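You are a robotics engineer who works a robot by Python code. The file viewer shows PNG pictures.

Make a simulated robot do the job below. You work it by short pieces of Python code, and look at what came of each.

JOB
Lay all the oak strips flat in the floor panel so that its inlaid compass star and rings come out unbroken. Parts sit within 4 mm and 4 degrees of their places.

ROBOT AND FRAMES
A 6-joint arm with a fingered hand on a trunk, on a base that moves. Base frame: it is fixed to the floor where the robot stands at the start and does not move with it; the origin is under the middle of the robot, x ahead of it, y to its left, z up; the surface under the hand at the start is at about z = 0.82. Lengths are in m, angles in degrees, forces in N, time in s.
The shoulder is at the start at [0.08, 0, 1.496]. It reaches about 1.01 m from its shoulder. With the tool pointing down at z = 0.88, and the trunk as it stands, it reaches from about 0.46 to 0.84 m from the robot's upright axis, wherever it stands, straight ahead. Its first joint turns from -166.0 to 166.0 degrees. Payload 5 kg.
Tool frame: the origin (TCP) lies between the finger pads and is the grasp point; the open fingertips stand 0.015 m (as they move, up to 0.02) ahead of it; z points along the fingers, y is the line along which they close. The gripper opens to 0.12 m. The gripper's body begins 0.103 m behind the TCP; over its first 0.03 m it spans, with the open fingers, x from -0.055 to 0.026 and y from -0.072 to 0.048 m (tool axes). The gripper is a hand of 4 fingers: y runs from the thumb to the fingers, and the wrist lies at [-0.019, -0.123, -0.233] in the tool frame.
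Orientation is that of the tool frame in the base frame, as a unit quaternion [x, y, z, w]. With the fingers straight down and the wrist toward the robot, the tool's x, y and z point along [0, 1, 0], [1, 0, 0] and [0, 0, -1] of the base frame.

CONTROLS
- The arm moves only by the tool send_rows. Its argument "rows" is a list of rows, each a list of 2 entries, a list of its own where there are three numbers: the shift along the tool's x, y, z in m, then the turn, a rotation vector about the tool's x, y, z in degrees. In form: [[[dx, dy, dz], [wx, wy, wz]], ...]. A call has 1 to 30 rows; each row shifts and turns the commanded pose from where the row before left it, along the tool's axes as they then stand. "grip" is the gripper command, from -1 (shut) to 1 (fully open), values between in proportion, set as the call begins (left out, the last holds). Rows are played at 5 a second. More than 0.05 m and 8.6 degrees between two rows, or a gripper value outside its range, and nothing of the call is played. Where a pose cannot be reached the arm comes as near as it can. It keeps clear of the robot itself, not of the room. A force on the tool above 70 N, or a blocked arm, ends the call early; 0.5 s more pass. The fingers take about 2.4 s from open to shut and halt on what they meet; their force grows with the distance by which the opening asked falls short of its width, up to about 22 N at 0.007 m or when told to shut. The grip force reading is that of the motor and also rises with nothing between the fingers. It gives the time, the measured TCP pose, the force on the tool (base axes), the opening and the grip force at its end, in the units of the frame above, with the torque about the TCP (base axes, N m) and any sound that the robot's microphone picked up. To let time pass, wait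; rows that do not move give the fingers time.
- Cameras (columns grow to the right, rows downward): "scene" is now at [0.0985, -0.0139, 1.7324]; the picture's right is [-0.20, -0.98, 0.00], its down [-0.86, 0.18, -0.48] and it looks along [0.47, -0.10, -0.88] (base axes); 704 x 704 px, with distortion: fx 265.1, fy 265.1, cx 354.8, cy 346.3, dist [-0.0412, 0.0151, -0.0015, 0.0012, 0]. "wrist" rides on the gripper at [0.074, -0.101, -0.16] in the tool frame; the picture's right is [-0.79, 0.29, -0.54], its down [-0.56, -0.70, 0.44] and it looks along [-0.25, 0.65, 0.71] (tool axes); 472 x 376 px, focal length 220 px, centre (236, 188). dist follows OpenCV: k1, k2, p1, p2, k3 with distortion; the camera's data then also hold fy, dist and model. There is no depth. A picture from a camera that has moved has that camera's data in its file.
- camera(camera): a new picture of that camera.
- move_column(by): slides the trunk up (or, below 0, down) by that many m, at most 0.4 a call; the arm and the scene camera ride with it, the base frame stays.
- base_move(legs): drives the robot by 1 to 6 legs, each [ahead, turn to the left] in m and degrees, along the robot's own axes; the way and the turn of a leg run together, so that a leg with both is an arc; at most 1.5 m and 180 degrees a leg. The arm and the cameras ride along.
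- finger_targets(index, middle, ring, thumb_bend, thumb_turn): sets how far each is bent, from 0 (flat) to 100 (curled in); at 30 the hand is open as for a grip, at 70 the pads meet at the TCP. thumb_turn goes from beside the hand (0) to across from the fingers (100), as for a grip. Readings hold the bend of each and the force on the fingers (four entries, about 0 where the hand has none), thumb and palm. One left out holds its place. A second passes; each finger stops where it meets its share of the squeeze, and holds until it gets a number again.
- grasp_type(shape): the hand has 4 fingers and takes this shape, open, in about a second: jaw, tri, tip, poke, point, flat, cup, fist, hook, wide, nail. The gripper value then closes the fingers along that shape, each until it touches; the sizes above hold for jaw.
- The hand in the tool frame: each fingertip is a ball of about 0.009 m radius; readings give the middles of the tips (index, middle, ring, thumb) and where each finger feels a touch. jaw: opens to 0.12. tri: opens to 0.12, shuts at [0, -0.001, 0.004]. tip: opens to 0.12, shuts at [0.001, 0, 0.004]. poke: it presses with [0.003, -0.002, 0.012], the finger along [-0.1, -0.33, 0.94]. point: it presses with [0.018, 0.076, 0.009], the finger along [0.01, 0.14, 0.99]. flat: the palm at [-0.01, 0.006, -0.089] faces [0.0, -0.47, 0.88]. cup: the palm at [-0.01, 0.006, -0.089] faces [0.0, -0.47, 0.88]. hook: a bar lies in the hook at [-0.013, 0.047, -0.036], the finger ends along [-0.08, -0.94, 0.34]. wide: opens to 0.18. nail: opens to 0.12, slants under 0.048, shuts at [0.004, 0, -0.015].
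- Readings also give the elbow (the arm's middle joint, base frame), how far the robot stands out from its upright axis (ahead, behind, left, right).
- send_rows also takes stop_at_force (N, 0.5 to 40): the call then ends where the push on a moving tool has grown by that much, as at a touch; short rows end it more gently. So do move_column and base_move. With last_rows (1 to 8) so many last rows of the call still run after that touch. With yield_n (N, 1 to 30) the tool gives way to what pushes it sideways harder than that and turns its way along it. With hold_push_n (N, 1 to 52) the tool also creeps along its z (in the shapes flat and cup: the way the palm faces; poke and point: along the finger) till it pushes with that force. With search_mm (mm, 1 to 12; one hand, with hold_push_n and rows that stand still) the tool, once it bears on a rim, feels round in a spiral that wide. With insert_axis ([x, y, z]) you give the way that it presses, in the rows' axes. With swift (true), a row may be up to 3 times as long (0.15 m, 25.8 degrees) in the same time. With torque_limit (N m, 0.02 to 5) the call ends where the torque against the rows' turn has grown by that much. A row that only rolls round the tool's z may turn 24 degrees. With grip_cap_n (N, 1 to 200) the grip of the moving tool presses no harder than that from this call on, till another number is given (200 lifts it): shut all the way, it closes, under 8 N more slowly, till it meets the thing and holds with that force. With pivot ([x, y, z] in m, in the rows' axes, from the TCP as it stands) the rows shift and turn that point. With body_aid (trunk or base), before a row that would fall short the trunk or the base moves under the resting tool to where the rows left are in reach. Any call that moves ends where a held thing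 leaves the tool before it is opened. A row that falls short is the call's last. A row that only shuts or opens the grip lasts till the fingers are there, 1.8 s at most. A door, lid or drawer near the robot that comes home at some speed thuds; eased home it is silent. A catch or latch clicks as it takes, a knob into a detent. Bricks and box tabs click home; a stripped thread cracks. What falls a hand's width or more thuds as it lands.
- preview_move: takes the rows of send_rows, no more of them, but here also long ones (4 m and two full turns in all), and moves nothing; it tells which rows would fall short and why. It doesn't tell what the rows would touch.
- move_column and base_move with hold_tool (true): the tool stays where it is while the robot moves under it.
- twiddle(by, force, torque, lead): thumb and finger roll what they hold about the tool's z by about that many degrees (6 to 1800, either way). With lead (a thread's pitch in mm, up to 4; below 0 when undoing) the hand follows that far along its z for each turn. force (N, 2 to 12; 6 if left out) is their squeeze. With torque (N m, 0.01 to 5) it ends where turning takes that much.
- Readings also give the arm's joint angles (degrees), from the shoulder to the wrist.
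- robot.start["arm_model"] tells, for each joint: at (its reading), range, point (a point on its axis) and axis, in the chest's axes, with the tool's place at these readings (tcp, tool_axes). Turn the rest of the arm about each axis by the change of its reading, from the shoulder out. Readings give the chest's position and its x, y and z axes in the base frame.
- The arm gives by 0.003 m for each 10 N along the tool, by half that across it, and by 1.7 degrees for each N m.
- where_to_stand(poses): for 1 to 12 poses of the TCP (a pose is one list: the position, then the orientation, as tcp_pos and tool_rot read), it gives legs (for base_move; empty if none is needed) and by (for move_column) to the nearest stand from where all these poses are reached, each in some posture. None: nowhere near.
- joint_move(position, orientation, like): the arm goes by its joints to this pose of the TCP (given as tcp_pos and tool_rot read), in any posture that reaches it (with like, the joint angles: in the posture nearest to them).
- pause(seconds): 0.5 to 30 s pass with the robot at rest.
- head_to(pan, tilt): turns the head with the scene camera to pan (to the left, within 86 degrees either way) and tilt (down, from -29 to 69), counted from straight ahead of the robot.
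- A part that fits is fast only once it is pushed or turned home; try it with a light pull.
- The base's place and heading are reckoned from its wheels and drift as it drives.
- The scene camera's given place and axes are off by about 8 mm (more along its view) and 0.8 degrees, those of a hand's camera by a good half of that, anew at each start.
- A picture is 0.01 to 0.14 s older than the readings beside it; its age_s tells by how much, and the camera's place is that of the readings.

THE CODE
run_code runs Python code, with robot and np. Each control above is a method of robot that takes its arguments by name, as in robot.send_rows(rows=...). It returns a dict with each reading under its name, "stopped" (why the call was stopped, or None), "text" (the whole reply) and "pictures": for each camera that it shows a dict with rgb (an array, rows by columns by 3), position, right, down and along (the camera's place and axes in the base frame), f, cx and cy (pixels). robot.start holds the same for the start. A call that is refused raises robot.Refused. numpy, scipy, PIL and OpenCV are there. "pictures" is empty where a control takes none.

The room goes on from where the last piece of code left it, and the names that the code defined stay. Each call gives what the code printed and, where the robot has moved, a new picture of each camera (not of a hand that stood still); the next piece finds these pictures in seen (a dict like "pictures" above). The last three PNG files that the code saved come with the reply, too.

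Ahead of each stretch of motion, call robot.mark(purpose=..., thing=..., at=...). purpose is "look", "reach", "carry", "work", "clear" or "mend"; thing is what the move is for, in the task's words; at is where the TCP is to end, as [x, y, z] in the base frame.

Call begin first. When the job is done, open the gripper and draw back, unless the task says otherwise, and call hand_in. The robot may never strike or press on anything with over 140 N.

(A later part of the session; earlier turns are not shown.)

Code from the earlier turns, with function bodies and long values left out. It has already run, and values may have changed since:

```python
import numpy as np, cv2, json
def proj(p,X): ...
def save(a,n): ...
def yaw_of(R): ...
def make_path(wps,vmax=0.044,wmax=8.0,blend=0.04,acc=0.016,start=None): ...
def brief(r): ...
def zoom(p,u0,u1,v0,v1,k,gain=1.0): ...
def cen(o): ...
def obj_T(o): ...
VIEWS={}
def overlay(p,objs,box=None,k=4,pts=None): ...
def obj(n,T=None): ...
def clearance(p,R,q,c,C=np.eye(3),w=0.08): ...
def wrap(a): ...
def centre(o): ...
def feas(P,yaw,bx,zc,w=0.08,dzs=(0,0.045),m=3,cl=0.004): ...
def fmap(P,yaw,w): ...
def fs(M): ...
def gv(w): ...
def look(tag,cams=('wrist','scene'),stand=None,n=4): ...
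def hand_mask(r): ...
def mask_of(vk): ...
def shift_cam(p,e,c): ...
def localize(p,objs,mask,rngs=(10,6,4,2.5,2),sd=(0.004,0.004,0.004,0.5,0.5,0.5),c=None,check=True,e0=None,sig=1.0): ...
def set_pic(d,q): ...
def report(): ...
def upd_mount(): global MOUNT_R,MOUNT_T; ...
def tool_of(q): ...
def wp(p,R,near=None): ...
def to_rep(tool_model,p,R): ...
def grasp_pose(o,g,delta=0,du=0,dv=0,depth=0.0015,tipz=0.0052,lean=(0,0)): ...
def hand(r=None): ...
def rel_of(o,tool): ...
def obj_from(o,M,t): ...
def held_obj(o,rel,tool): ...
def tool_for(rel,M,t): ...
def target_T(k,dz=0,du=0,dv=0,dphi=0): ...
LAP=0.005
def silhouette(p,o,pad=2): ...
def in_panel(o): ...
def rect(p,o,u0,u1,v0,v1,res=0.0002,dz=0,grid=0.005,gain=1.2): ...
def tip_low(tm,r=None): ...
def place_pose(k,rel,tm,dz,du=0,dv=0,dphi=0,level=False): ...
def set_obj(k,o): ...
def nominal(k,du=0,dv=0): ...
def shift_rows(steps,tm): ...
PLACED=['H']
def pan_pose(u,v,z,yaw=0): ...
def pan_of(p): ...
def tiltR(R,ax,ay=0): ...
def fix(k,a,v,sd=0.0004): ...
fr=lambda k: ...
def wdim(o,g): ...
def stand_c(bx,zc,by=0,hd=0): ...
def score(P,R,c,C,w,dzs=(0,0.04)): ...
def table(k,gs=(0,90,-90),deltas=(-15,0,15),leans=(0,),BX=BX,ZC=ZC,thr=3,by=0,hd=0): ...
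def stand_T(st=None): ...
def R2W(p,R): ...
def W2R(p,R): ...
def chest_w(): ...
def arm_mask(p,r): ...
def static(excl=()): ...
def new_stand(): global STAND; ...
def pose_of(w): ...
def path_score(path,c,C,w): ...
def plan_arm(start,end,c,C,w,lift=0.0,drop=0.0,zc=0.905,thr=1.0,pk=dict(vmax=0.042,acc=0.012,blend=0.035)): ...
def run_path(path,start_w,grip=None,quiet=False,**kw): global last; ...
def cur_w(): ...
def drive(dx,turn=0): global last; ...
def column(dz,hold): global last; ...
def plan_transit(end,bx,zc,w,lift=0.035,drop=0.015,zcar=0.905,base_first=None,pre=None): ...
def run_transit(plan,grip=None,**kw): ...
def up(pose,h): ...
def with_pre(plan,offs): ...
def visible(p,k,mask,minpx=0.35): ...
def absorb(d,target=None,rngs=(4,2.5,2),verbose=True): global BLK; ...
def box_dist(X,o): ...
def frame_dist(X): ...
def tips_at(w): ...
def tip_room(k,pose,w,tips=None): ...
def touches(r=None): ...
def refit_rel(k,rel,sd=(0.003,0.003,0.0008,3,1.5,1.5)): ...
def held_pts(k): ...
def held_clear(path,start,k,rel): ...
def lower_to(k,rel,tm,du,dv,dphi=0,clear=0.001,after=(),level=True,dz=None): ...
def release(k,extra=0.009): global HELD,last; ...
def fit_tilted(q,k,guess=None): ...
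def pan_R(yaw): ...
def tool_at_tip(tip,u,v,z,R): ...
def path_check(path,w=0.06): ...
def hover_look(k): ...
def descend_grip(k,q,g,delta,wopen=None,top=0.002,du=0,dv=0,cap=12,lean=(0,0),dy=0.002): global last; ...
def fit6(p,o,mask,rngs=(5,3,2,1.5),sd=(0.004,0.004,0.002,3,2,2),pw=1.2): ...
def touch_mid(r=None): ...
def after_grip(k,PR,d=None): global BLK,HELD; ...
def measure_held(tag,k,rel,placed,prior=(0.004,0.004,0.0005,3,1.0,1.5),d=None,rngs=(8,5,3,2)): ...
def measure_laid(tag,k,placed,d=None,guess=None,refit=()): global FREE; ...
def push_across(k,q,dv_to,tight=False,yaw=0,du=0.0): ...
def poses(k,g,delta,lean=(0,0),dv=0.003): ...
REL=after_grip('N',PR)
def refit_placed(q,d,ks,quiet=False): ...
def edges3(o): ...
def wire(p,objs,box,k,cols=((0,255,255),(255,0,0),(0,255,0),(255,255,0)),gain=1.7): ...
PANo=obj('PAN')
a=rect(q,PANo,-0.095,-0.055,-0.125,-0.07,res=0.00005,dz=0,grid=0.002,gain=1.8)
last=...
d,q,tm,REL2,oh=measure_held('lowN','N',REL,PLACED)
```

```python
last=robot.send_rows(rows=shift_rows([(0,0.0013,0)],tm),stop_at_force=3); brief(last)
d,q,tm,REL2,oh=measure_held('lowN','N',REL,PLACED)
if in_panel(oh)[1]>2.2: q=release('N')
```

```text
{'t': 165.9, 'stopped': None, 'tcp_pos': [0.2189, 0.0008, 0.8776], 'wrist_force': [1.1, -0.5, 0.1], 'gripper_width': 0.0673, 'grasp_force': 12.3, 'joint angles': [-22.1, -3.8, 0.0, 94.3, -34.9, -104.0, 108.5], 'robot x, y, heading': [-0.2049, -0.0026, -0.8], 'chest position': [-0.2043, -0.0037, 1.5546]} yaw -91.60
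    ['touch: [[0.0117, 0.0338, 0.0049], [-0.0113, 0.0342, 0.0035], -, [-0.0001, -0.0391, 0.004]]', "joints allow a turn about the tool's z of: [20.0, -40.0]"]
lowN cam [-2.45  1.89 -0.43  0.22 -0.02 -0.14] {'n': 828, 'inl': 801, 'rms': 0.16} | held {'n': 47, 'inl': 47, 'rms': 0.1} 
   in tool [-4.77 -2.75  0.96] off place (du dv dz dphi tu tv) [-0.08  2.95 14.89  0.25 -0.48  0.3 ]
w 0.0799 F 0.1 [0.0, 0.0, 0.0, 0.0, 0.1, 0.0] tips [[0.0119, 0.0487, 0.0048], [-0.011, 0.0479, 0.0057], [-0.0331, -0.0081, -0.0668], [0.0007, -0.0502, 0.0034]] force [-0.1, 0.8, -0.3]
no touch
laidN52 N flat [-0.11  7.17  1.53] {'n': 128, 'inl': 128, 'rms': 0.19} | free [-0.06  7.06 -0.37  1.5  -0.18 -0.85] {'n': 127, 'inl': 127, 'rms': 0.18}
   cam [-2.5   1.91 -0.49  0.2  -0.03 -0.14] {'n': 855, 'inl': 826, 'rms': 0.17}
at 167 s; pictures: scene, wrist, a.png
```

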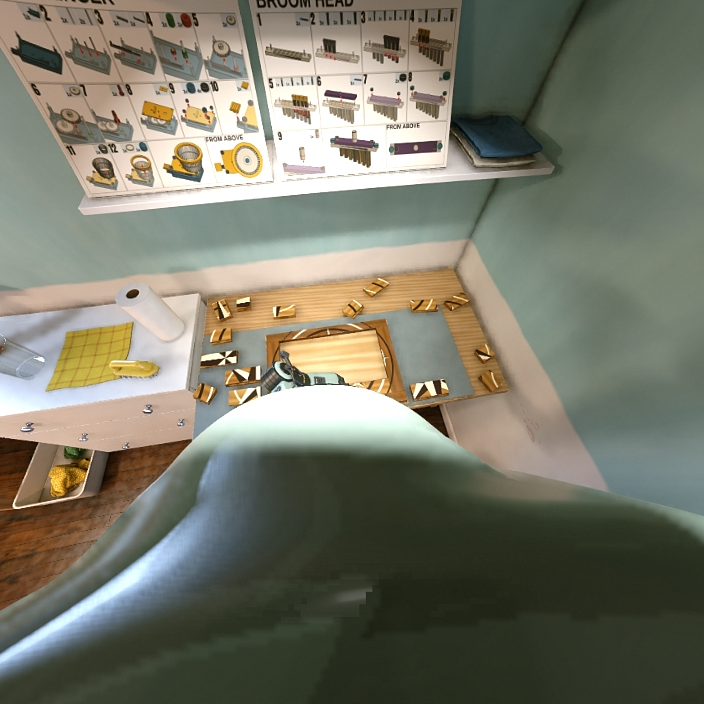

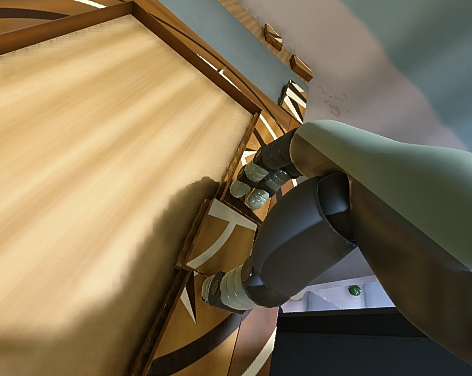

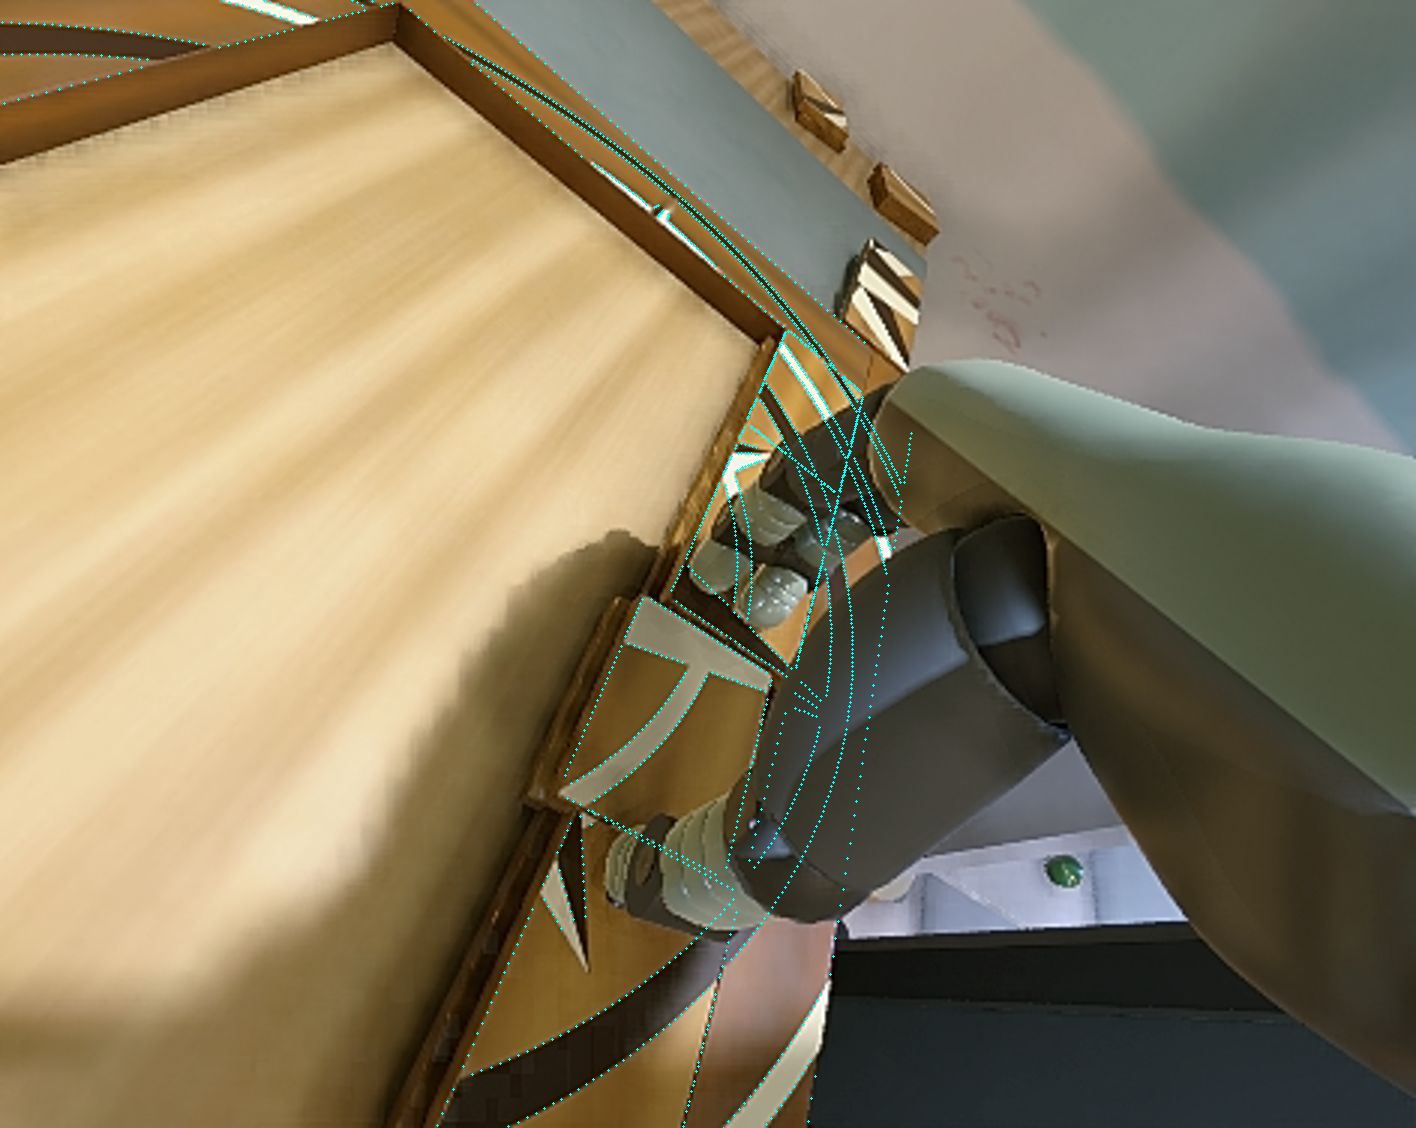

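```python
def tips_free(path,tips,excl=(),m=0.0085):
    out=[]
    for p,R in path:
        X=tips@R.T+p; dd=[frame_dist(X).min()]+[box_dist(X,obj(n)).min() for n in PLACED if n not in excl]; out.append(min(dd)-0.009)
    return (np.array(out)*1e3).round(1)
def push_len(k,q,dv_to,tight=False,w=None,uo=0.0,dry=False):
    tm=tool_of(q); o=obj(k); g=in_panel(o); y=yaw_of(tm[1]); yaw=90 if y>0 else -90
    tips=np.array(last['fingertips'])[[0,1,3]] if w is None else tips_at(w); tip=tips[0 if yaw>0 else 1].copy(); R=pan_R(yaw)
    zb=0.0018; rr=0.0088; u=cen(o)[0]+g[0]*1e-3+uo; ve=o['v1']+g[1]*1e-3
    B_=tool_at_tip(tip,u,ve+rr+0.005,zb,R); C_=tool_at_tip(tip,u,o['v1']+dv_to+rr-(0.0015 if tight else 0.0003),zb,R)
    A_=(np.r_[B_[0][:2],tm[0][2]+0.003],R)
    p1=make_path([wp(tm[0]+[0,0,0.004],tm[1],y),wp(*A_,y),wp(B_[0]+[0,0,0.001],R,y)],start=tm,vmax=0.02,acc=0.008,blend=0.006)
    p2=make_path([wp(*C_,y)],start=p1[-1],vmax=0.003,acc=0.003)
    print('tips free',tips_free(p1,tips),tips_free(p2,tips,(k,)),'arm',path_check(p1+p2,w or last['gripper_width']))
    if dry: return
    robot.mark(purpose='work',thing='oak strip: push it home',at=[float(x) for x in C_[0]])
    run_path(p1,tm,grip=gv(w) if w else None,quiet=True); run_path(p2,p1[-1],stop_at_force=3); print(touches(),last['finger forces'])
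    d,q,out=measure_laid('push'+k,k,PLACED,guess=nominal(k,g[0]*1e-3,dv_to)); set_obj(k,out[k]); print('arm error',((pan_of(tool_of(q)[0])-pan_of(C_[0]))*1e3).round(1))
    save(overlay(q,[obj(n) for n in PLACED+['PAN']],k=3),'a.png'); return q
push_len('N',q,-0.0006,True,dry=True)
```

```text
tips free [4.6 4.9 4.7 4.5 7.2 6.2 5.1] [20.9 18.4 15.9 13.5 11.2 10.1] arm 9.6
at 167 s; pictures: none, as the robot has not moved
```

```python
q=push_len('N',q,-0.0006,True)
d=VIEWS[list(VIEWS)[-1]] if isinstance(VIEWS,dict) else VIEWS[-1]
refit_placed(q,d,['Q','H','K'])
```

```text
tips free [4.6 4.9 4.7 4.5 7.2 6.2 5.1] [20.9 18.4 15.9 13.5 11.2 10.1] arm 9.6
{'t': 170.6, 'stopped': None, 'tcp_pos': [0.2591, 0.0492, 0.87], 'wrist_force': [0.2, 0.1, 0.8], 'gripper_width': 0.0799, 'grasp_force': 0.0, 'joint angles': [-26.5, 4.4, 0.0, 84.0, -33.6, -104.7, 113.4], 'robot x, y, heading': [-0.2049, -0.0026, -0.8], 'chest position': [-0.2042, -0.0036, 1.5546]} yaw -91.60
    ['touch: [-, [-0.0177, 0.0492, 0.0104], -, -]', "joints allow a turn about the tool's z of: [30.0, -240.0]"]
touch: [-, [-0.0177, 0.0492, 0.0104], -, -] [0.1, 0.5, 0.1, 0.0, 0.0, 0.0]
pushN N flat [-0.18  1.65  0.92] {'n': 12, 'inl': 12, 'rms': 0.07} | free [-0.18  1.69 -0.03  1.   -0.03  0.16] {'n': 12, 'inl': 12, 'rms': 0.07}
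   cam [-1.95  1.58  0.25  0.18  0.05 -0.04] {'n': 891, 'inl': 849, 'rms': 0.22}
arm error [1.  1.  1.8]
    Q [-0.18 -0.41 -0.18] -> [-0.3  -0.31 -0.14] {'n': 92, 'inl': 89, 'rms': 0.23}
    K [ 0.52 -0.28 -0.  ] -> [1.13 0.71 0.06] {'n': 91, 'inl': 86, 'rms': 0.21}
at 171 s; pictures: scene, wrist, a.png
```

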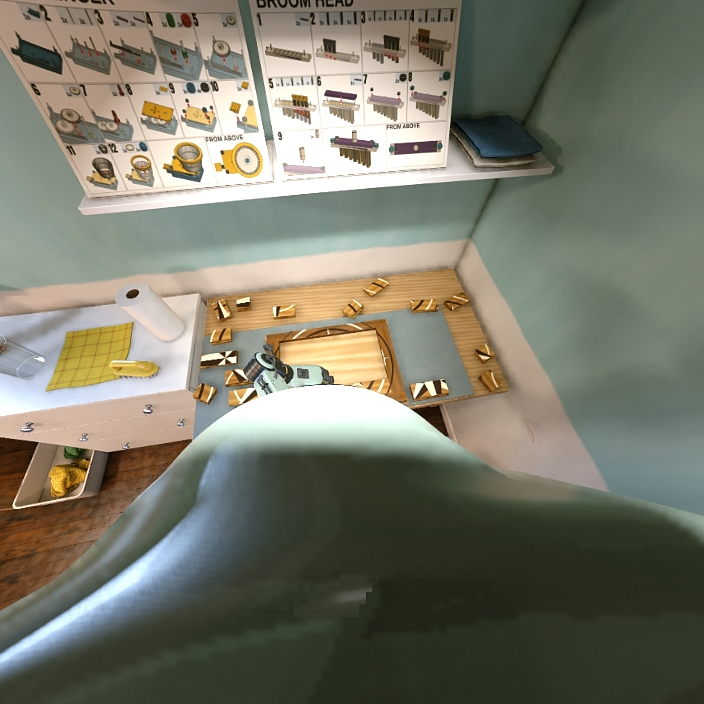

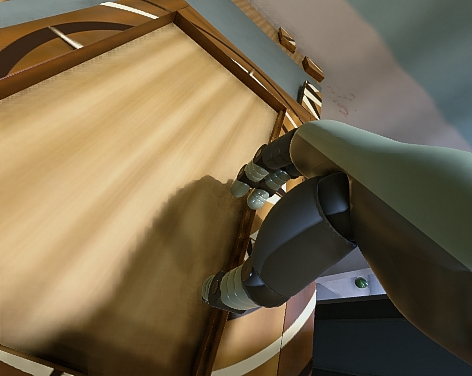

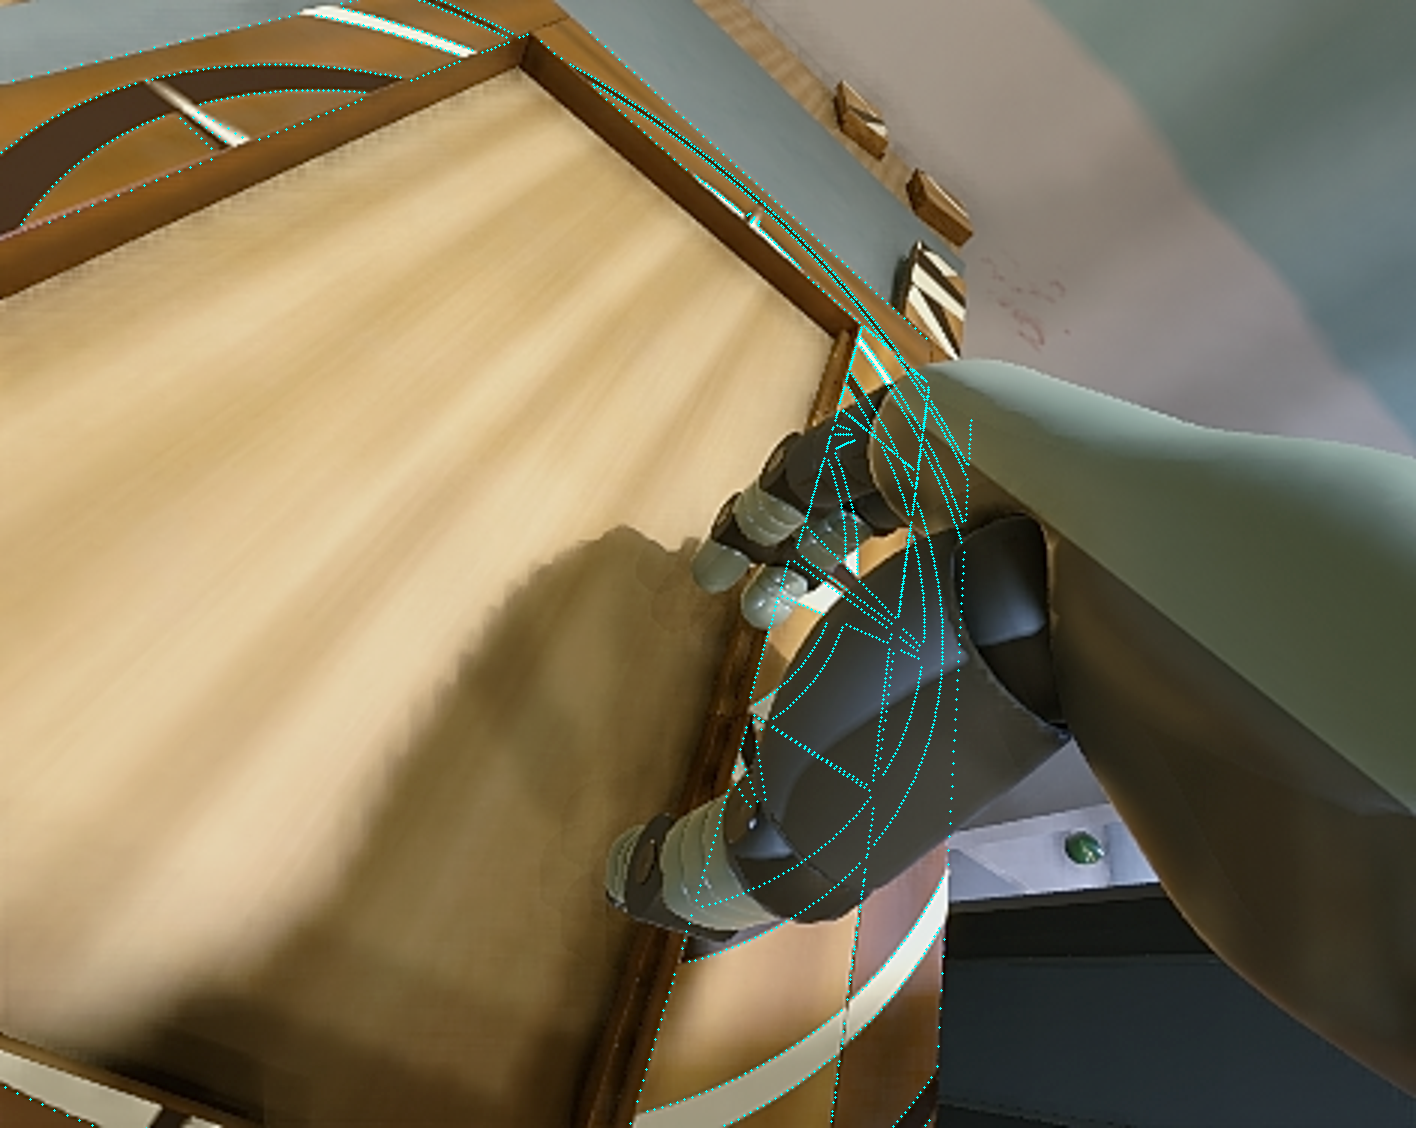

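```python
set_obj('K',nominal('K',0.0005,-0.0004))
tm=tool_of(q)
last=robot.send_rows(rows=shift_rows([(0,0,-0.0018),(0,-0.0012,-0.0005),(0,-0.0012,0),(0,-0.0008,0)],tm),stop_at_force=3); brief(last); print(last['finger forces'])
d,q,out=measure_laid('pushN','N',PLACED,guess=nominal('N',0,0))
print(pan_of(np.array(last['fingertips'])[1]@tool_of(q)[1].T+tool_of(q)[0])*1e3)
save(rect(q,obj('PAN'),-0.12,0.06,-0.11,-0.06,res=0.00012,grid=0.005,gain=1.8),'a.png')
```

```text
{'t': 171.6, 'stopped': None, 'tcp_pos': [0.2568, 0.0498, 0.8672], 'wrist_force': [1.6, -0.5, 0.6], 'gripper_width': 0.0803, 'grasp_force': 0.1, 'joint angles': [-26.6, 4.1, 0.0, 83.8, -33.6, -104.3, 113.7], 'robot x, y, heading': [-0.2049, -0.0026, -0.8], 'chest position': [-0.2041, -0.0036, 1.5546]} yaw -91.49
    ['touch: [-, [-0.018, 0.0487, 0.0066], -, -]', "joints allow a turn about the tool's z of: [30.0, -240.0]"]
[0.0, 1.8, 0.1, 0.0, 0.0, 0.0]
pushN N flat [ 0.01 -0.26 -0.4 ] {'n': 11, 'inl': 11, 'rms': 0.03} | free [ 0.01 -0.26  0.   -0.4   0.    0.  ] {'n': 11, 'rms': 9, 'inl': 0}
   cam [-2.68  1.88  0.3   0.09  0.07 -0.02] {'n': 875, 'inl': 843, 'rms': 0.21}
[-33.06662498 -80.05024221   1.41744206]
at 172 s; pictures: scene, wrist, a.png
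```

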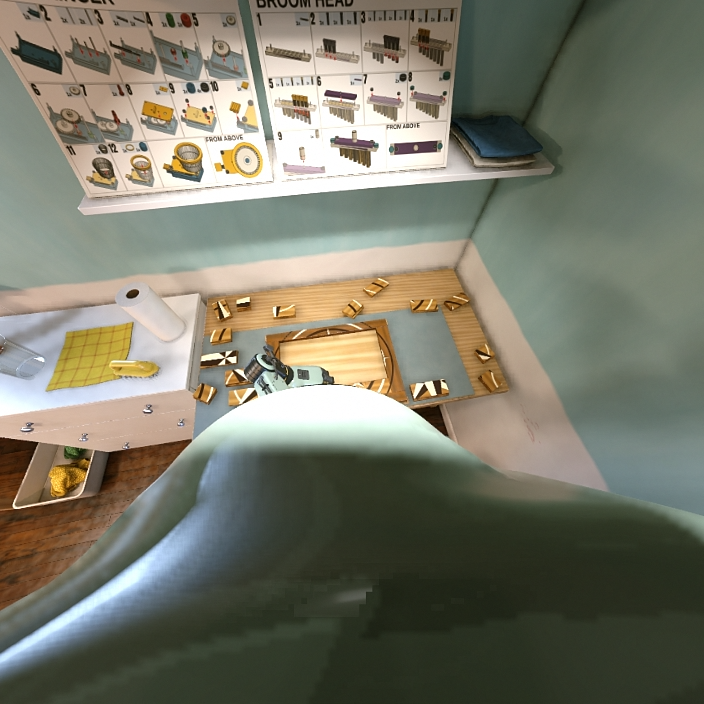

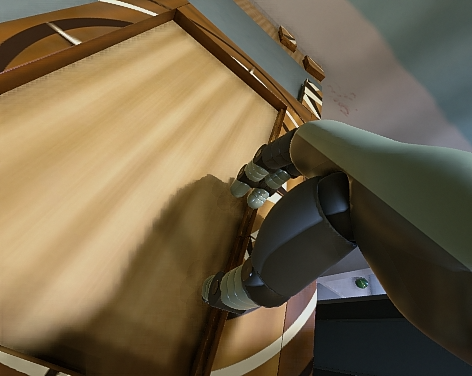

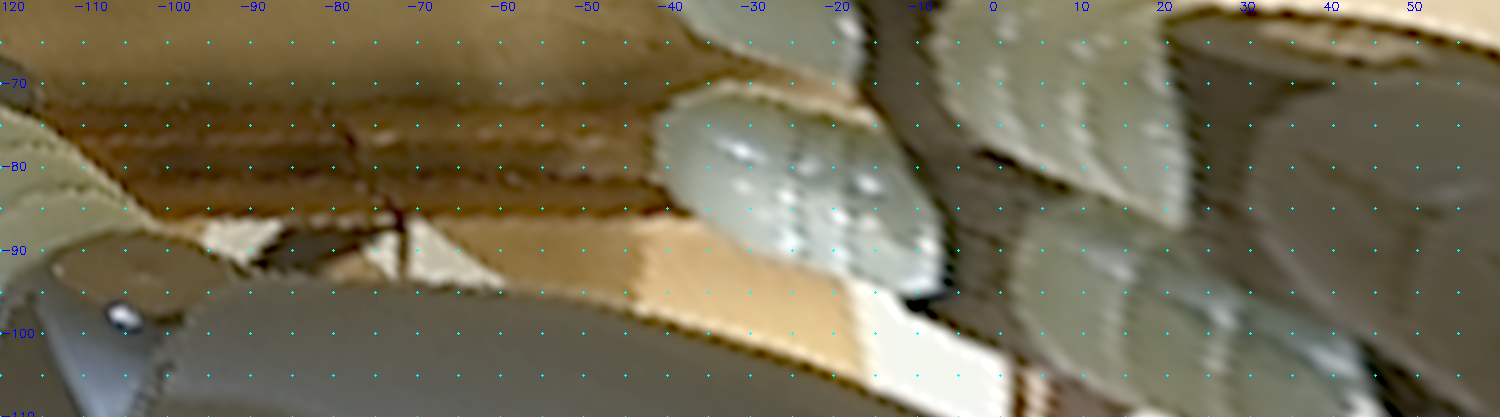

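```python
set_obj('N',nominal('N',0,-0.0004))
for k in 'GFEC': print(k,centre(obj(k)).round(3),np.round([obj(k)[a] for a in('u0','u1','v0','v1')],4)); table(k,deltas=(-12,0,12))
```

```text
G [0.307 0.453 0.852] [-0.1997 -0.1323 -0.0852 -0.029 ]
G g   0 d -12 l  0 pick ..###### .####### .####### ######## ######## #....... ........ | place #....... #....... #....... ##...... ##...... #....... ........
G g   0 d   0 l  0 pick ...##### ..###### .####### .####### #....... ........ ........ | place #....... #....... #....... #....... ##...... #....... ........
G g   0 d  12 l  0 pick ....#### ...##### ..###### .#...... ........ ........ ........ | place #....... #....... #....... #....... ##...... #....... ........
G g  90 d -12 l  0 pick .......# ........ ........ ........ ........ ........ ........ | place ###..... ###..... ###..... ###..... ........ ........ ........
G g -90 d  12 l  0 pick ######## ######## ######## ######## ######## ##...... ........ | place ##...... ........ ........ ........ ........ ........ ........
F [0.266 0.305 0.851] [-0.1313 -0.0165 -0.0852 -0.0291]
F g   0 d -12 l  0 pick ######## #######. #####... ####.... ##...... #....... ........ | place #....... #....... #....... #....... #....... #....... ........
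F g   0 d   0 l  0 pick ######## ######## #######. #####... ####.... ##...... ........ | place #....... #....... #....... #....... #....... #....... ........
F g   0 d  12 l  0 pick ####...# ####...# #####..# #######. #####... ###..... #....... | place #....... #....... #....... #....... #....... #....... ........
F g  90 d -12 l  0 pick ####.... ####.... ####.... ####.... #####... ##...... ........ | place ###..... ###..... ###..... ........ ........ ........ ........
F g  90 d   0 l  0 pick ####.... ####.... #####... #####... #####... ##...... ........ | place ###..... ###..... ........ ........ ........ ........ ........
F g  90 d  12 l  0 pick #####... #####... #####... #####... ######.. ........ ........ | place ####.... #....... ........ ........ ........ ........ ........
F g -90 d   0 l  0 pick #....... ........ ........ ........ ........ ........ ........ | place ##...... ........ ........ ........ ........ ........ ........
F g -90 d  12 l  0 pick ##...... ........ ........ ........ ........ ........ ........ | place ###..... #....... ........ ........ ........ ........ ........
E [0.351 0.312 0.852] [-0.0155  0.117  -0.0849 -0.0289]
E g   0 d -12 l  0 pick ...##### ........ ........ ........ ........ ........ ........ | place #....... #....... #....... #....... #....... #....... ........
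E g   0 d   0 l  0 pick ...#.... ........ ........ ........ ........ ........ ........ | place #....... #....... #....... #....... ##...... #....... ........
E g  90 d   0 l  0 pick ..#..... ........ ........ ........ ........ ........ ........ | place ##...... ........ ........ ........ ........ ........ ........
E g  90 d  12 l  0 pick .##..... ##...... ........ ........ ........ ........ ........ | place #....... ........ ........ ........ ........ ........ ........
E g -90 d -12 l  0 pick ######.. ######.. ######.. ######.. #######. #....... ........ | place ###..... ........ ........ ........ ........ ........ ........
E g -90 d   0 l  0 pick ######.. ######.. ######.. #######. #######. #....... ........ | place ###..... ###..... ........ ........ ........ ........ ........
E g -90 d  12 l  0 pick #######. #######. #######. #######. ######## #....... ........ | place ##...... ##...... ##...... #....... ........ ........ ........
C [0.551 0.404 0.852] [ 0.118   0.1996 -0.0851 -0.029 ]
C g   0 d -12 l  0 pick ........ .......# ........ ........ ........ ........ ........ | place ##...... ##...... ##...... ##...... ###..... ##...... ........
C g   0 d   0 l  0 pick ........ .......# ........ ........ ........ ........ ........ | place ##...... ##...... ##...... ##...... ###..... ##...... ........
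C g -90 d -12 l  0 pick ....#### ...##### ..###### ..###### .####### .####... .###.... | place ###..... ###..... ###..... ........ ........ ........ ........
C g -90 d   0 l  0 pick ....#### ...##### ...##### ..###### ..###### .#####.. .###.... | place ###..... ###..... ###..... ###..... ........ ........ ........
C g -90 d  12 l  0 pick .....### ....#### ...##### ...##### ..###### ..#####. ..###... | place ##...... ##...... ##...... ##...... ###..... ........ ........
at 172 s; pictures: none, as the robot has not moved
```

```python
def grid(k,g,de=0,bxs=(-0.205,),zcs=np.arange(1.29,1.561,0.02),w=None,by=-0.0035,hd=-0.4,lean=(0,0)):
    a,b=poses(k,g,de,lean); w=w or wdim(obj(k),g)+0.02
    print(k,g,de,'yaws %.0f %.0f'%(yaw_of(a[1]),yaw_of(b[1])),'   zc',' '.join('%7.2f'%z for z in zcs))
    for bx in bxs: print('        bx %.3f      '%bx,' '.join('%3.0f/%3.0f'%(max(-9,score(*a,*stand_c(bx,z,by,hd),w)),max(-9,score(*b,*stand_c(bx,z,by,hd),w,(0,0.03)))) for z in zcs))
grid('G',0); grid('G',0,-6); grid('F',0); grid('C',-90,0,(-0.15,-0.125,-0.1,-0.075)); grid('E',-90,0,(-0.205,-0.15,-0.125,-0.1,-0.075))
print(tip_room('G',poses('G',0,0)[0],0.08),tip_room('F',poses('F',0,0)[0],0.08),tip_room('E',poses('E',-90,0)[0],0.152),tip_room('C',poses('C',-90,0)[0],0.104))
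```

```text
G 0 0 yaws 148 -1    zc    1.29    1.31    1.33    1.35    1.37    1.39    1.41    1.43    1.45    1.47    1.49    1.51    1.53    1.55
        bx -0.205        -0/  6   2/  9   4/ 11   7/ 13   5/ 15   1/ 17  -9/ 16  -9/ 14  -9/ 13  -9/ 12  -9/ 11  -9/ 11  -9/ 11  -9/ 11
G 0 -6 yaws 142 -7    zc    1.29    1.31    1.33    1.35    1.37    1.39    1.41    1.43    1.45    1.47    1.49    1.51    1.53    1.55
        bx -0.205         1/  5   3/  8   6/ 12   8/ 14   9/ 16   7/ 18   3/ 17  -9/ 15  -9/ 14  -9/ 13  -9/ 12  -9/ 12  -9/ 12  -9/ 12
F 0 0 yaws -1 -1    zc    1.29    1.31    1.33    1.35    1.37    1.39    1.41    1.43    1.45    1.47    1.49    1.51    1.53    1.55
        bx -0.205         7/  3  10/  5  13/  7  16/  9  19/ 11  22/ 10  25/  8  28/  6  31/  5  34/  4  36/  3  35/  3  33/  3  31/  3
C -90 0 yaws 91 -91    zc    1.29    1.31    1.33    1.35    1.37    1.39    1.41    1.43    1.45    1.47    1.49    1.51    1.53    1.55
        bx -0.150         8/ -9   6/ -7   3/ -5  -3/ -2  -9/  1  -9/  4  -9/  7  -9/  9  -9/ 12  -9/ 15  -9/ 18  -9/ 18  -9/ 18  -9/ 18
        bx -0.125        14/ -9  13/ -8  11/ -5   9/ -2   6/  1   3/  4  -9/  7  -9/ 10  -9/ 12  -9/ 12  -9/ 11  -9/ 11  -9/ 11  -9/ 11
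        bx -0.100        18/ -9  18/ -8  16/ -4  15/ -1  13/  2  11/  5   8/  8   4/  7  -4/  5  -9/  4  -9/  4  -9/  4  -9/  4  -9/  4
        bx -0.075        18/ -9  18/ -7  18/ -4  18/ -1  17/  3  16/  3  14/  1  11/ -1   8/ -2   4/ -3  -9/ -3  -9/ -3  -9/ -3  -9/ -3
E -90 0 yaws 89 -91    zc    1.29    1.31    1.33    1.35    1.37    1.39    1.41    1.43    1.45    1.47    1.49    1.51    1.53    1.55
        bx -0.205         8/ -9  10/ -9  13/ -9  15/ -9  17/ -8  20/ -5  22/ -3  25/ -0  26/  2  25/  5  23/  7  20/ 10  18/ 13  15/ 15
        bx -0.150        -5/ -9   4/ -9  10/ -9  13/ -9  15/ -9  18/ -7  21/ -4  23/ -2  26/  1  29/  4  29/  6  27/  9  25/ 12  23/ 14
        bx -0.125        -9/ -9  -1/ -9   8/ -9  12/ -9  15/ -9  17/ -7  20/ -5  23/ -2  25/  1  28/  4  31/  6  29/  9  27/ 11  25/ 11
        bx -0.100        -9/ -9  -5/ -9   4/ -9  12/ -9  14/ -9  17/ -8  20/ -5  23/ -2  25/  1  28/  3  31/  4  31/  4  29/  4  27/  4
        bx -0.075        -9/ -9  -9/ -9   0/ -9  10/ -9  14/ -9  17/ -8  20/ -5  23/ -2  25/ -2  28/ -3  31/ -3  33/ -3  31/ -3  30/ -3
{'G': [7.1, 7.1, 12.4]} {'F': [7.1, 7.1, 12.4], 'E': [-3.1, -3.1, 92.8], 'I': [91.1, 91.0, -3.6]} {'E': [8.8, 8.8, 10.3], 'frame': [168.8, 168.8, -2.7]} {'C': [10.2, 10.2, 11.7]}
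at 172 s; pictures: none, as the robot has not moved
```

```python
pk,pl_=poses('G',0,0)
plan,sc,how=plan_transit(up(pk,0.04),None,1.36,0.08,lift=0.04,drop=0.0)
print(sc,how,[(s[0],len(s[1]) if s[0]=='arm' else s[1] if s[0]!='arm2' else '') for s in plan])
print(np.array([np.r_[p,yaw_of(R)] for p,R in plan[0][1]]).round(3))
```

```text
7.038675537433278 (0.8, 0, ('col', 'base'), (0, 0, 0.5), (0, 0, 0.5), array([0.297, 0.373, 0.905]), 100) [('arm', 28), ('col', np.float64(-0.19459999999999966)), ('arm2', '')]
[[  0.258   0.051   0.874 -91.308]
 [  0.258   0.051   0.893 -91.105]
 [  0.259   0.061   0.907 -85.6  ]
 [  0.26    0.074   0.907 -77.631]
 [  0.262   0.087   0.907 -69.663]
 [  0.264   0.101   0.907 -61.695]
 [  0.265   0.114   0.907 -53.727]
 [  0.267   0.128   0.907 -45.759]
 [  0.269   0.141   0.907 -37.791]
 [  0.27    0.155   0.906 -29.822]
 [  0.272   0.168   0.906 -21.854]
 [  0.274   0.181   0.906 -13.886]
 [  0.275   0.195   0.906  -5.918]
 [  0.277   0.208   0.906   2.05 ]
 [  0.278   0.222   0.906  10.018]
 [  0.28    0.235   0.906  17.987]
 [  0.282   0.248   0.906  25.955]
 [  0.283   0.262   0.906  33.923]
 [  0.285   0.275   0.906  41.891]
 [  0.287   0.289   0.906  49.859]
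 [  0.288   0.302   0.905  57.827]
 [  0.29    0.315   0.905  65.796]
 [  0.292   0.329   0.905  73.764]
 [  0.293   0.342   0.905  81.732]
 [  0.295   0.356   0.905  89.7  ]
 [  0.296   0.365   0.905  95.392]
 [  0.297   0.371   0.905  98.806]
 [  0.297   0.373   0.905  99.945]]
at 172 s; pictures: none, as the robot has not moved
```

```python
def Rep(P,R): return [float(x) for x in W2R(P,R)[0]]
robot.mark(purpose='reach',thing='oak strip (second row, left end)',at=Rep(*pk))
run_transit(with_pre(plan,[(0.004,0,0.001)]))
q=hover_look('G')
print(tip_room('G',poses('G',0,0)[0],0.08))
```

```text
{'t': 181.2, 'stopped': None, 'tcp_pos': [0.296, 0.3726, 0.9048], 'wrist_force': [-0.5, 0.5, 1.2], 'gripper_width': 0.0801, 'grasp_force': 0.1, 'joint angles': [-30.0, 25.6, 0.0, 92.5, 35.1, -101.5, -57.9], 'robot x, y, heading': [-0.2049, -0.0026, -0.8], 'chest position': [-0.2046, -0.0039, 1.3604]} yaw 99.52
{'t': 183.6, 'stopped': None, 'tcp_pos': [0.3077, 0.4523, 0.892], 'wrist_force': [0.4, -0.6, 0.4], 'gripper_width': 0.0801, 'grasp_force': 0.0, 'joint angles': [-37.2, 50.9, 0.0, 44.0, 35.9, -106.6, -104.1], 'robot x, y, heading': [-0.2049, -0.0026, -0.8], 'chest position': [-0.2047, -0.0039, 1.3604]} yaw 147.74
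    ["joints allow a turn about the tool's z of: [210.0, -20.0]"]
cam [ 1.   3.  -0.8] {'G': (154, 0.2, [0.2, -0.1, 0.0]), 'F': (171, 0.1, [0.0, 0.0, -0.0]), 'E': (165, 0.17, [0.0, 0.1, -0.0]), 'I': (187, 0.26, [-0.0, 0.0, 0.0])}
('G',) x=0.3054 y=0.4490 phi=147.9242 u0=-0.1997 u1=-0.1325 v0=-0.0852 v1=-0.0290 dz=0.0000 tu=0.0006 tv=0.0005
{'G': [7.1, 7.1, 12.4]}
at 184 s; pictures: scene, wrist, a.png
```

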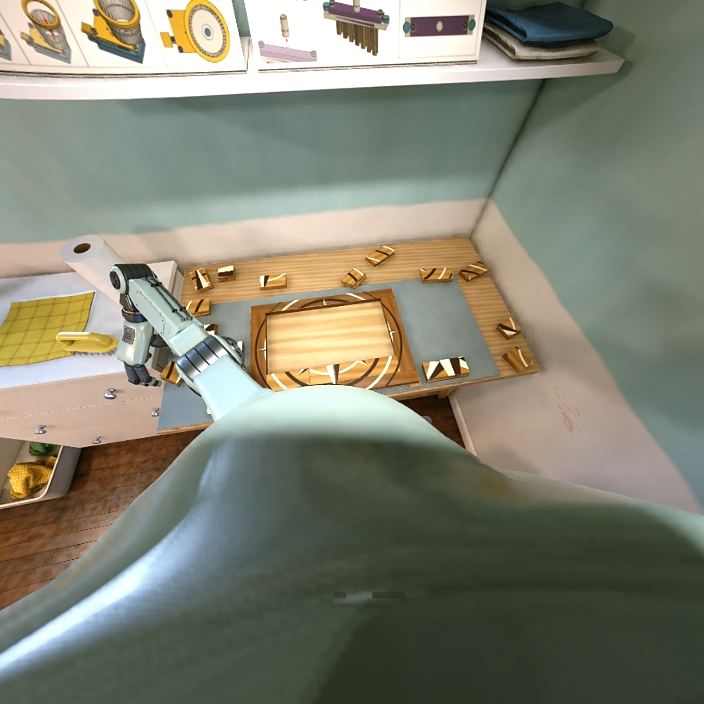

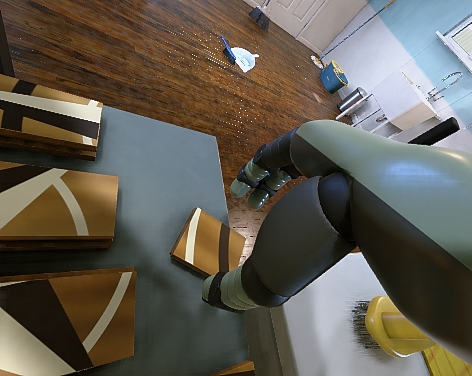

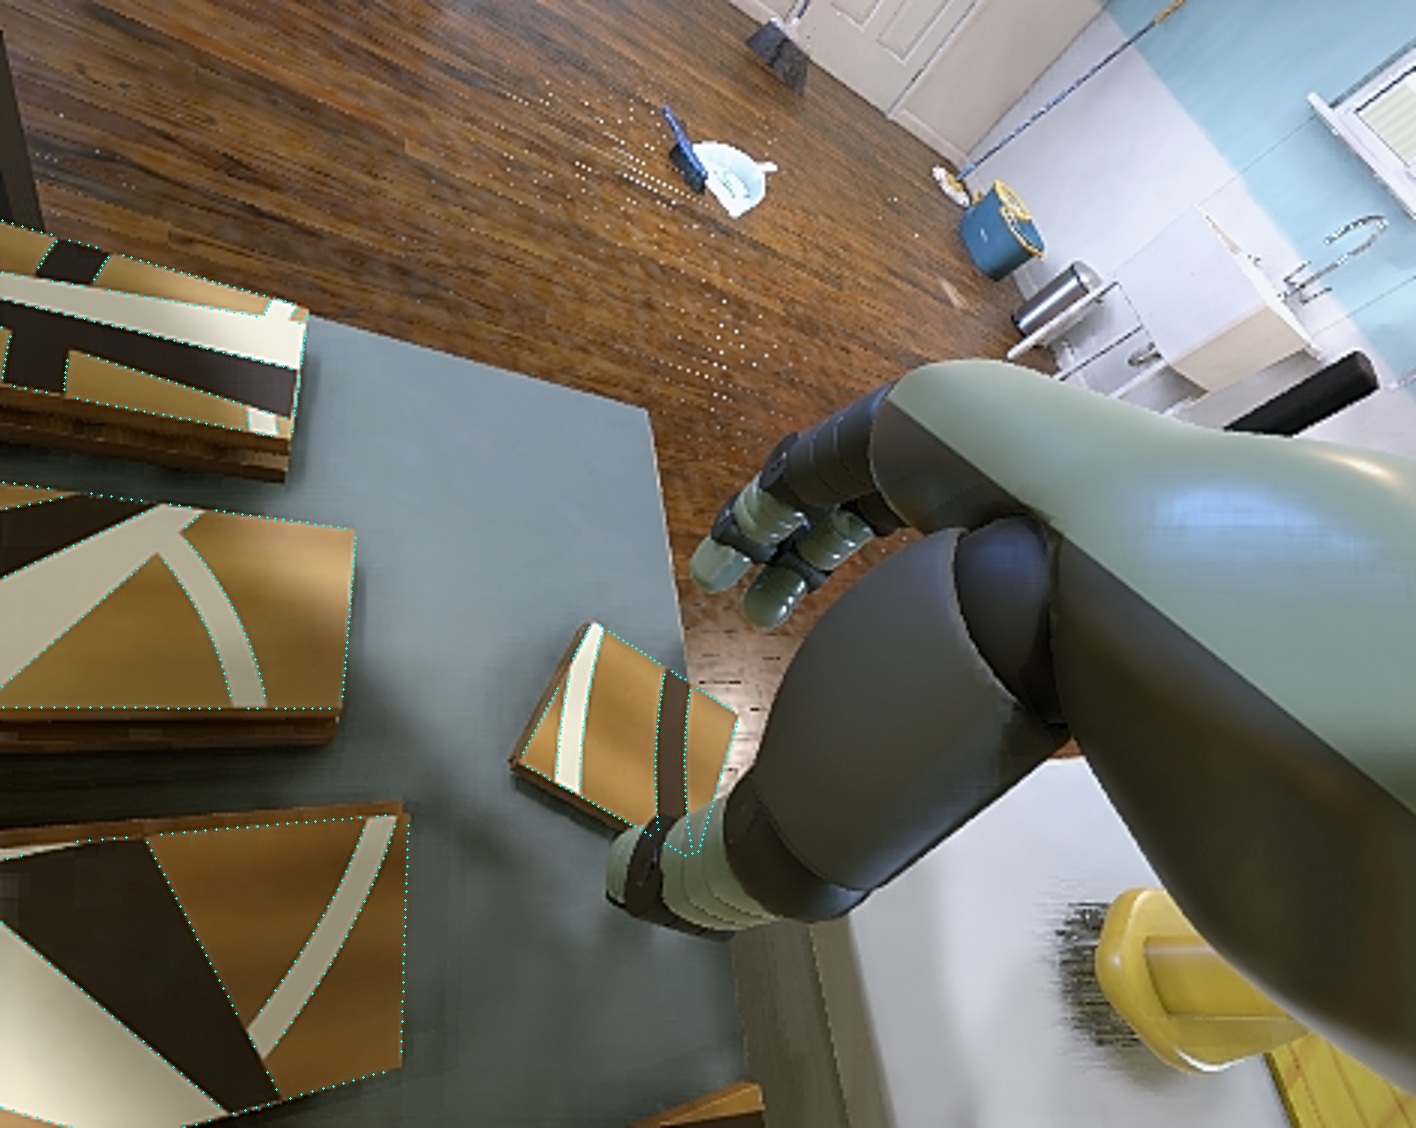

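```python
PR=descend_grip('G',q,0,0); REL=after_grip('G',PR)
end=tool_for(REL,*target_T('G',0.028,0.002,0.003))
plan,sc,how=plan_transit(end,None,None,0.06,lift=0.06,drop=0.012); print(sc,how,len(plan[0][1]),held_clear(plan[0][1],plan[0][2],'G',REL))
```

```text
w 0.0507 F 12.3 [5.9, 5.8, 0.0, 0.0, 11.5, 0.1] tips [[0.0115, 0.0313, 0.0049], [-0.011, 0.0331, 0.0047], [-0.0329, -0.0071, -0.0748], [0.0, -0.0391, 0.0032]] force [0.8, -1.1, 1.0]
touch: [[0.011, 0.0256, 0.005], [-0.0088, 0.0273, 0.0097], -, [0.0006, -0.0308, 0.0025]]
arm error [ 0.2 -0.  -0.1] {'n': 476, 'inl': 465, 'rms': 0.23} | strip moved [ 0.7 -0.4 -0. ] 0.4 [-0.1  0. ] {'n': 96, 'inl': 96, 'rms': 0.19} in tool [-0.   -2.65  1.9 ]
4.704089564800199 (0, 0, 0.5) 24 [30. 31. 38. 48. 43. 41. 40. 39. 39. 38. 37. 37. 36. 28. 26. 26. 25. 24. 24. 23. 23. 22. 16. 10.]
at 188 s; pictures: scene, wrist, a.png
```

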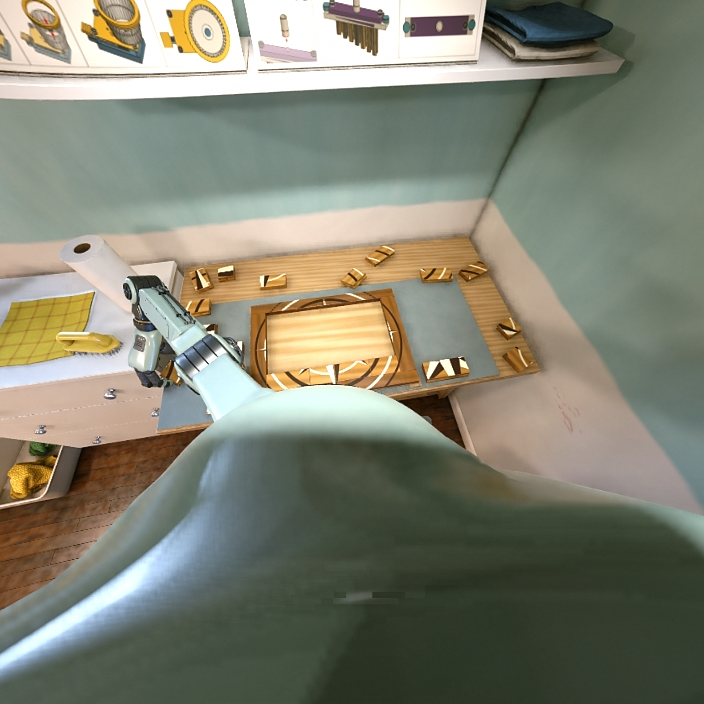

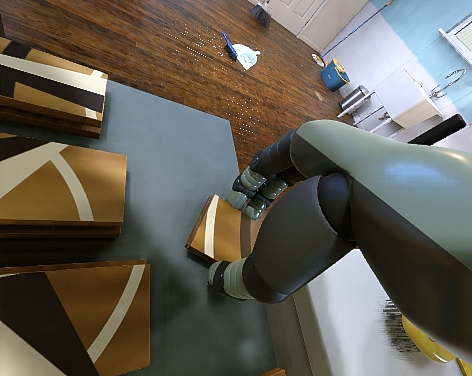

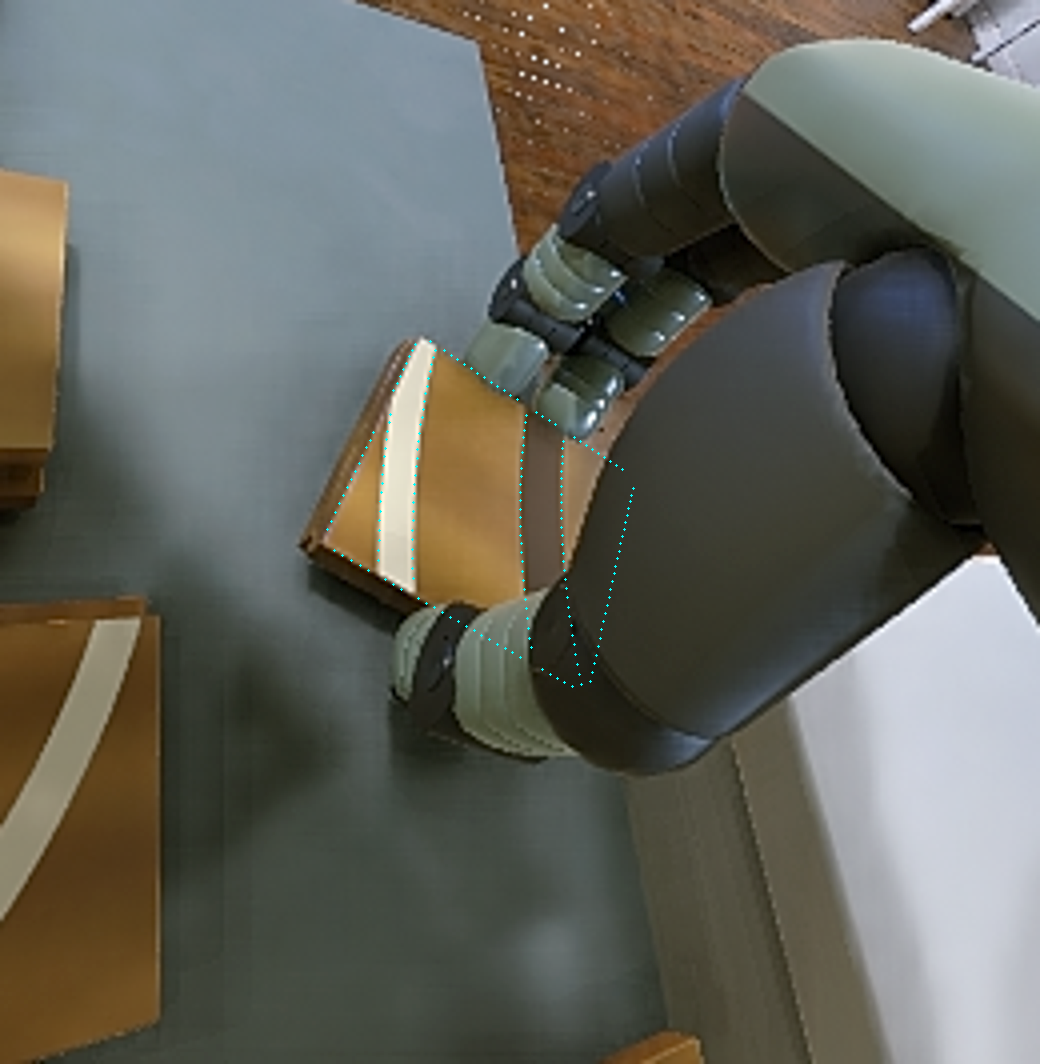

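```python
robot.mark(purpose='carry',thing='oak strip (second row, left end)',at=Rep(*tool_for(REL,*target_T('G',0.014,0,0.003))))
run_transit(plan)
d,q,tm,REL2,oh=measure_held('hovG','G',REL,PLACED)
refit_placed(q,d,PLACED)
save(overlay(q,[oh]+[obj(n) for n in PLACED+['PAN']],k=3),'a.png')
```

```text
{'t': 193.6, 'stopped': None, 'tcp_pos': [0.2756, 0.1338, 0.8904], 'wrist_force': [-0.1, -0.6, -0.4], 'gripper_width': 0.0507, 'grasp_force': 11.6, 'joint angles': [-24.5, -4.7, 0.0, 131.1, -15.2, -91.7, 20.2], 'robot x, y, heading': [-0.2049, -0.0026, -0.8], 'chest position': [-0.2046, -0.004, 1.3604]} yaw -1.62
    ['touch: [[0.0116, 0.0248, 0.0044], [-0.0091, 0.0265, 0.0092], -, [-0.0002, -0.0313, 0.0039]]', "joints allow a turn about the tool's z of: [50.0, -90.0]"]
hovG cam [-0.35 -1.92 -1.04  0.03  0.22 -0.16] {'n': 924, 'inl': 876, 'rms': 0.28} | held {'n': 84, 'inl': 81, 'rms': 0.21} 
   in tool [-0.38 -3.62  1.95] off place (du dv dz dphi tu tv) [ 1.95  2.55 27.15 -0.52  0.03  0.17]
    Q [-0.3  -0.31 -0.14] -> [-0.25 -0.37 -0.11] {'n': 272, 'inl': 272, 'rms': 0.18}
    N [ 0.  -0.4  0. ] -> [-0.72 -0.35 -0.53] {'n': 114, 'inl': 106, 'rms': 0.3}
at 194 s; pictures: scene, wrist, a.png
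```

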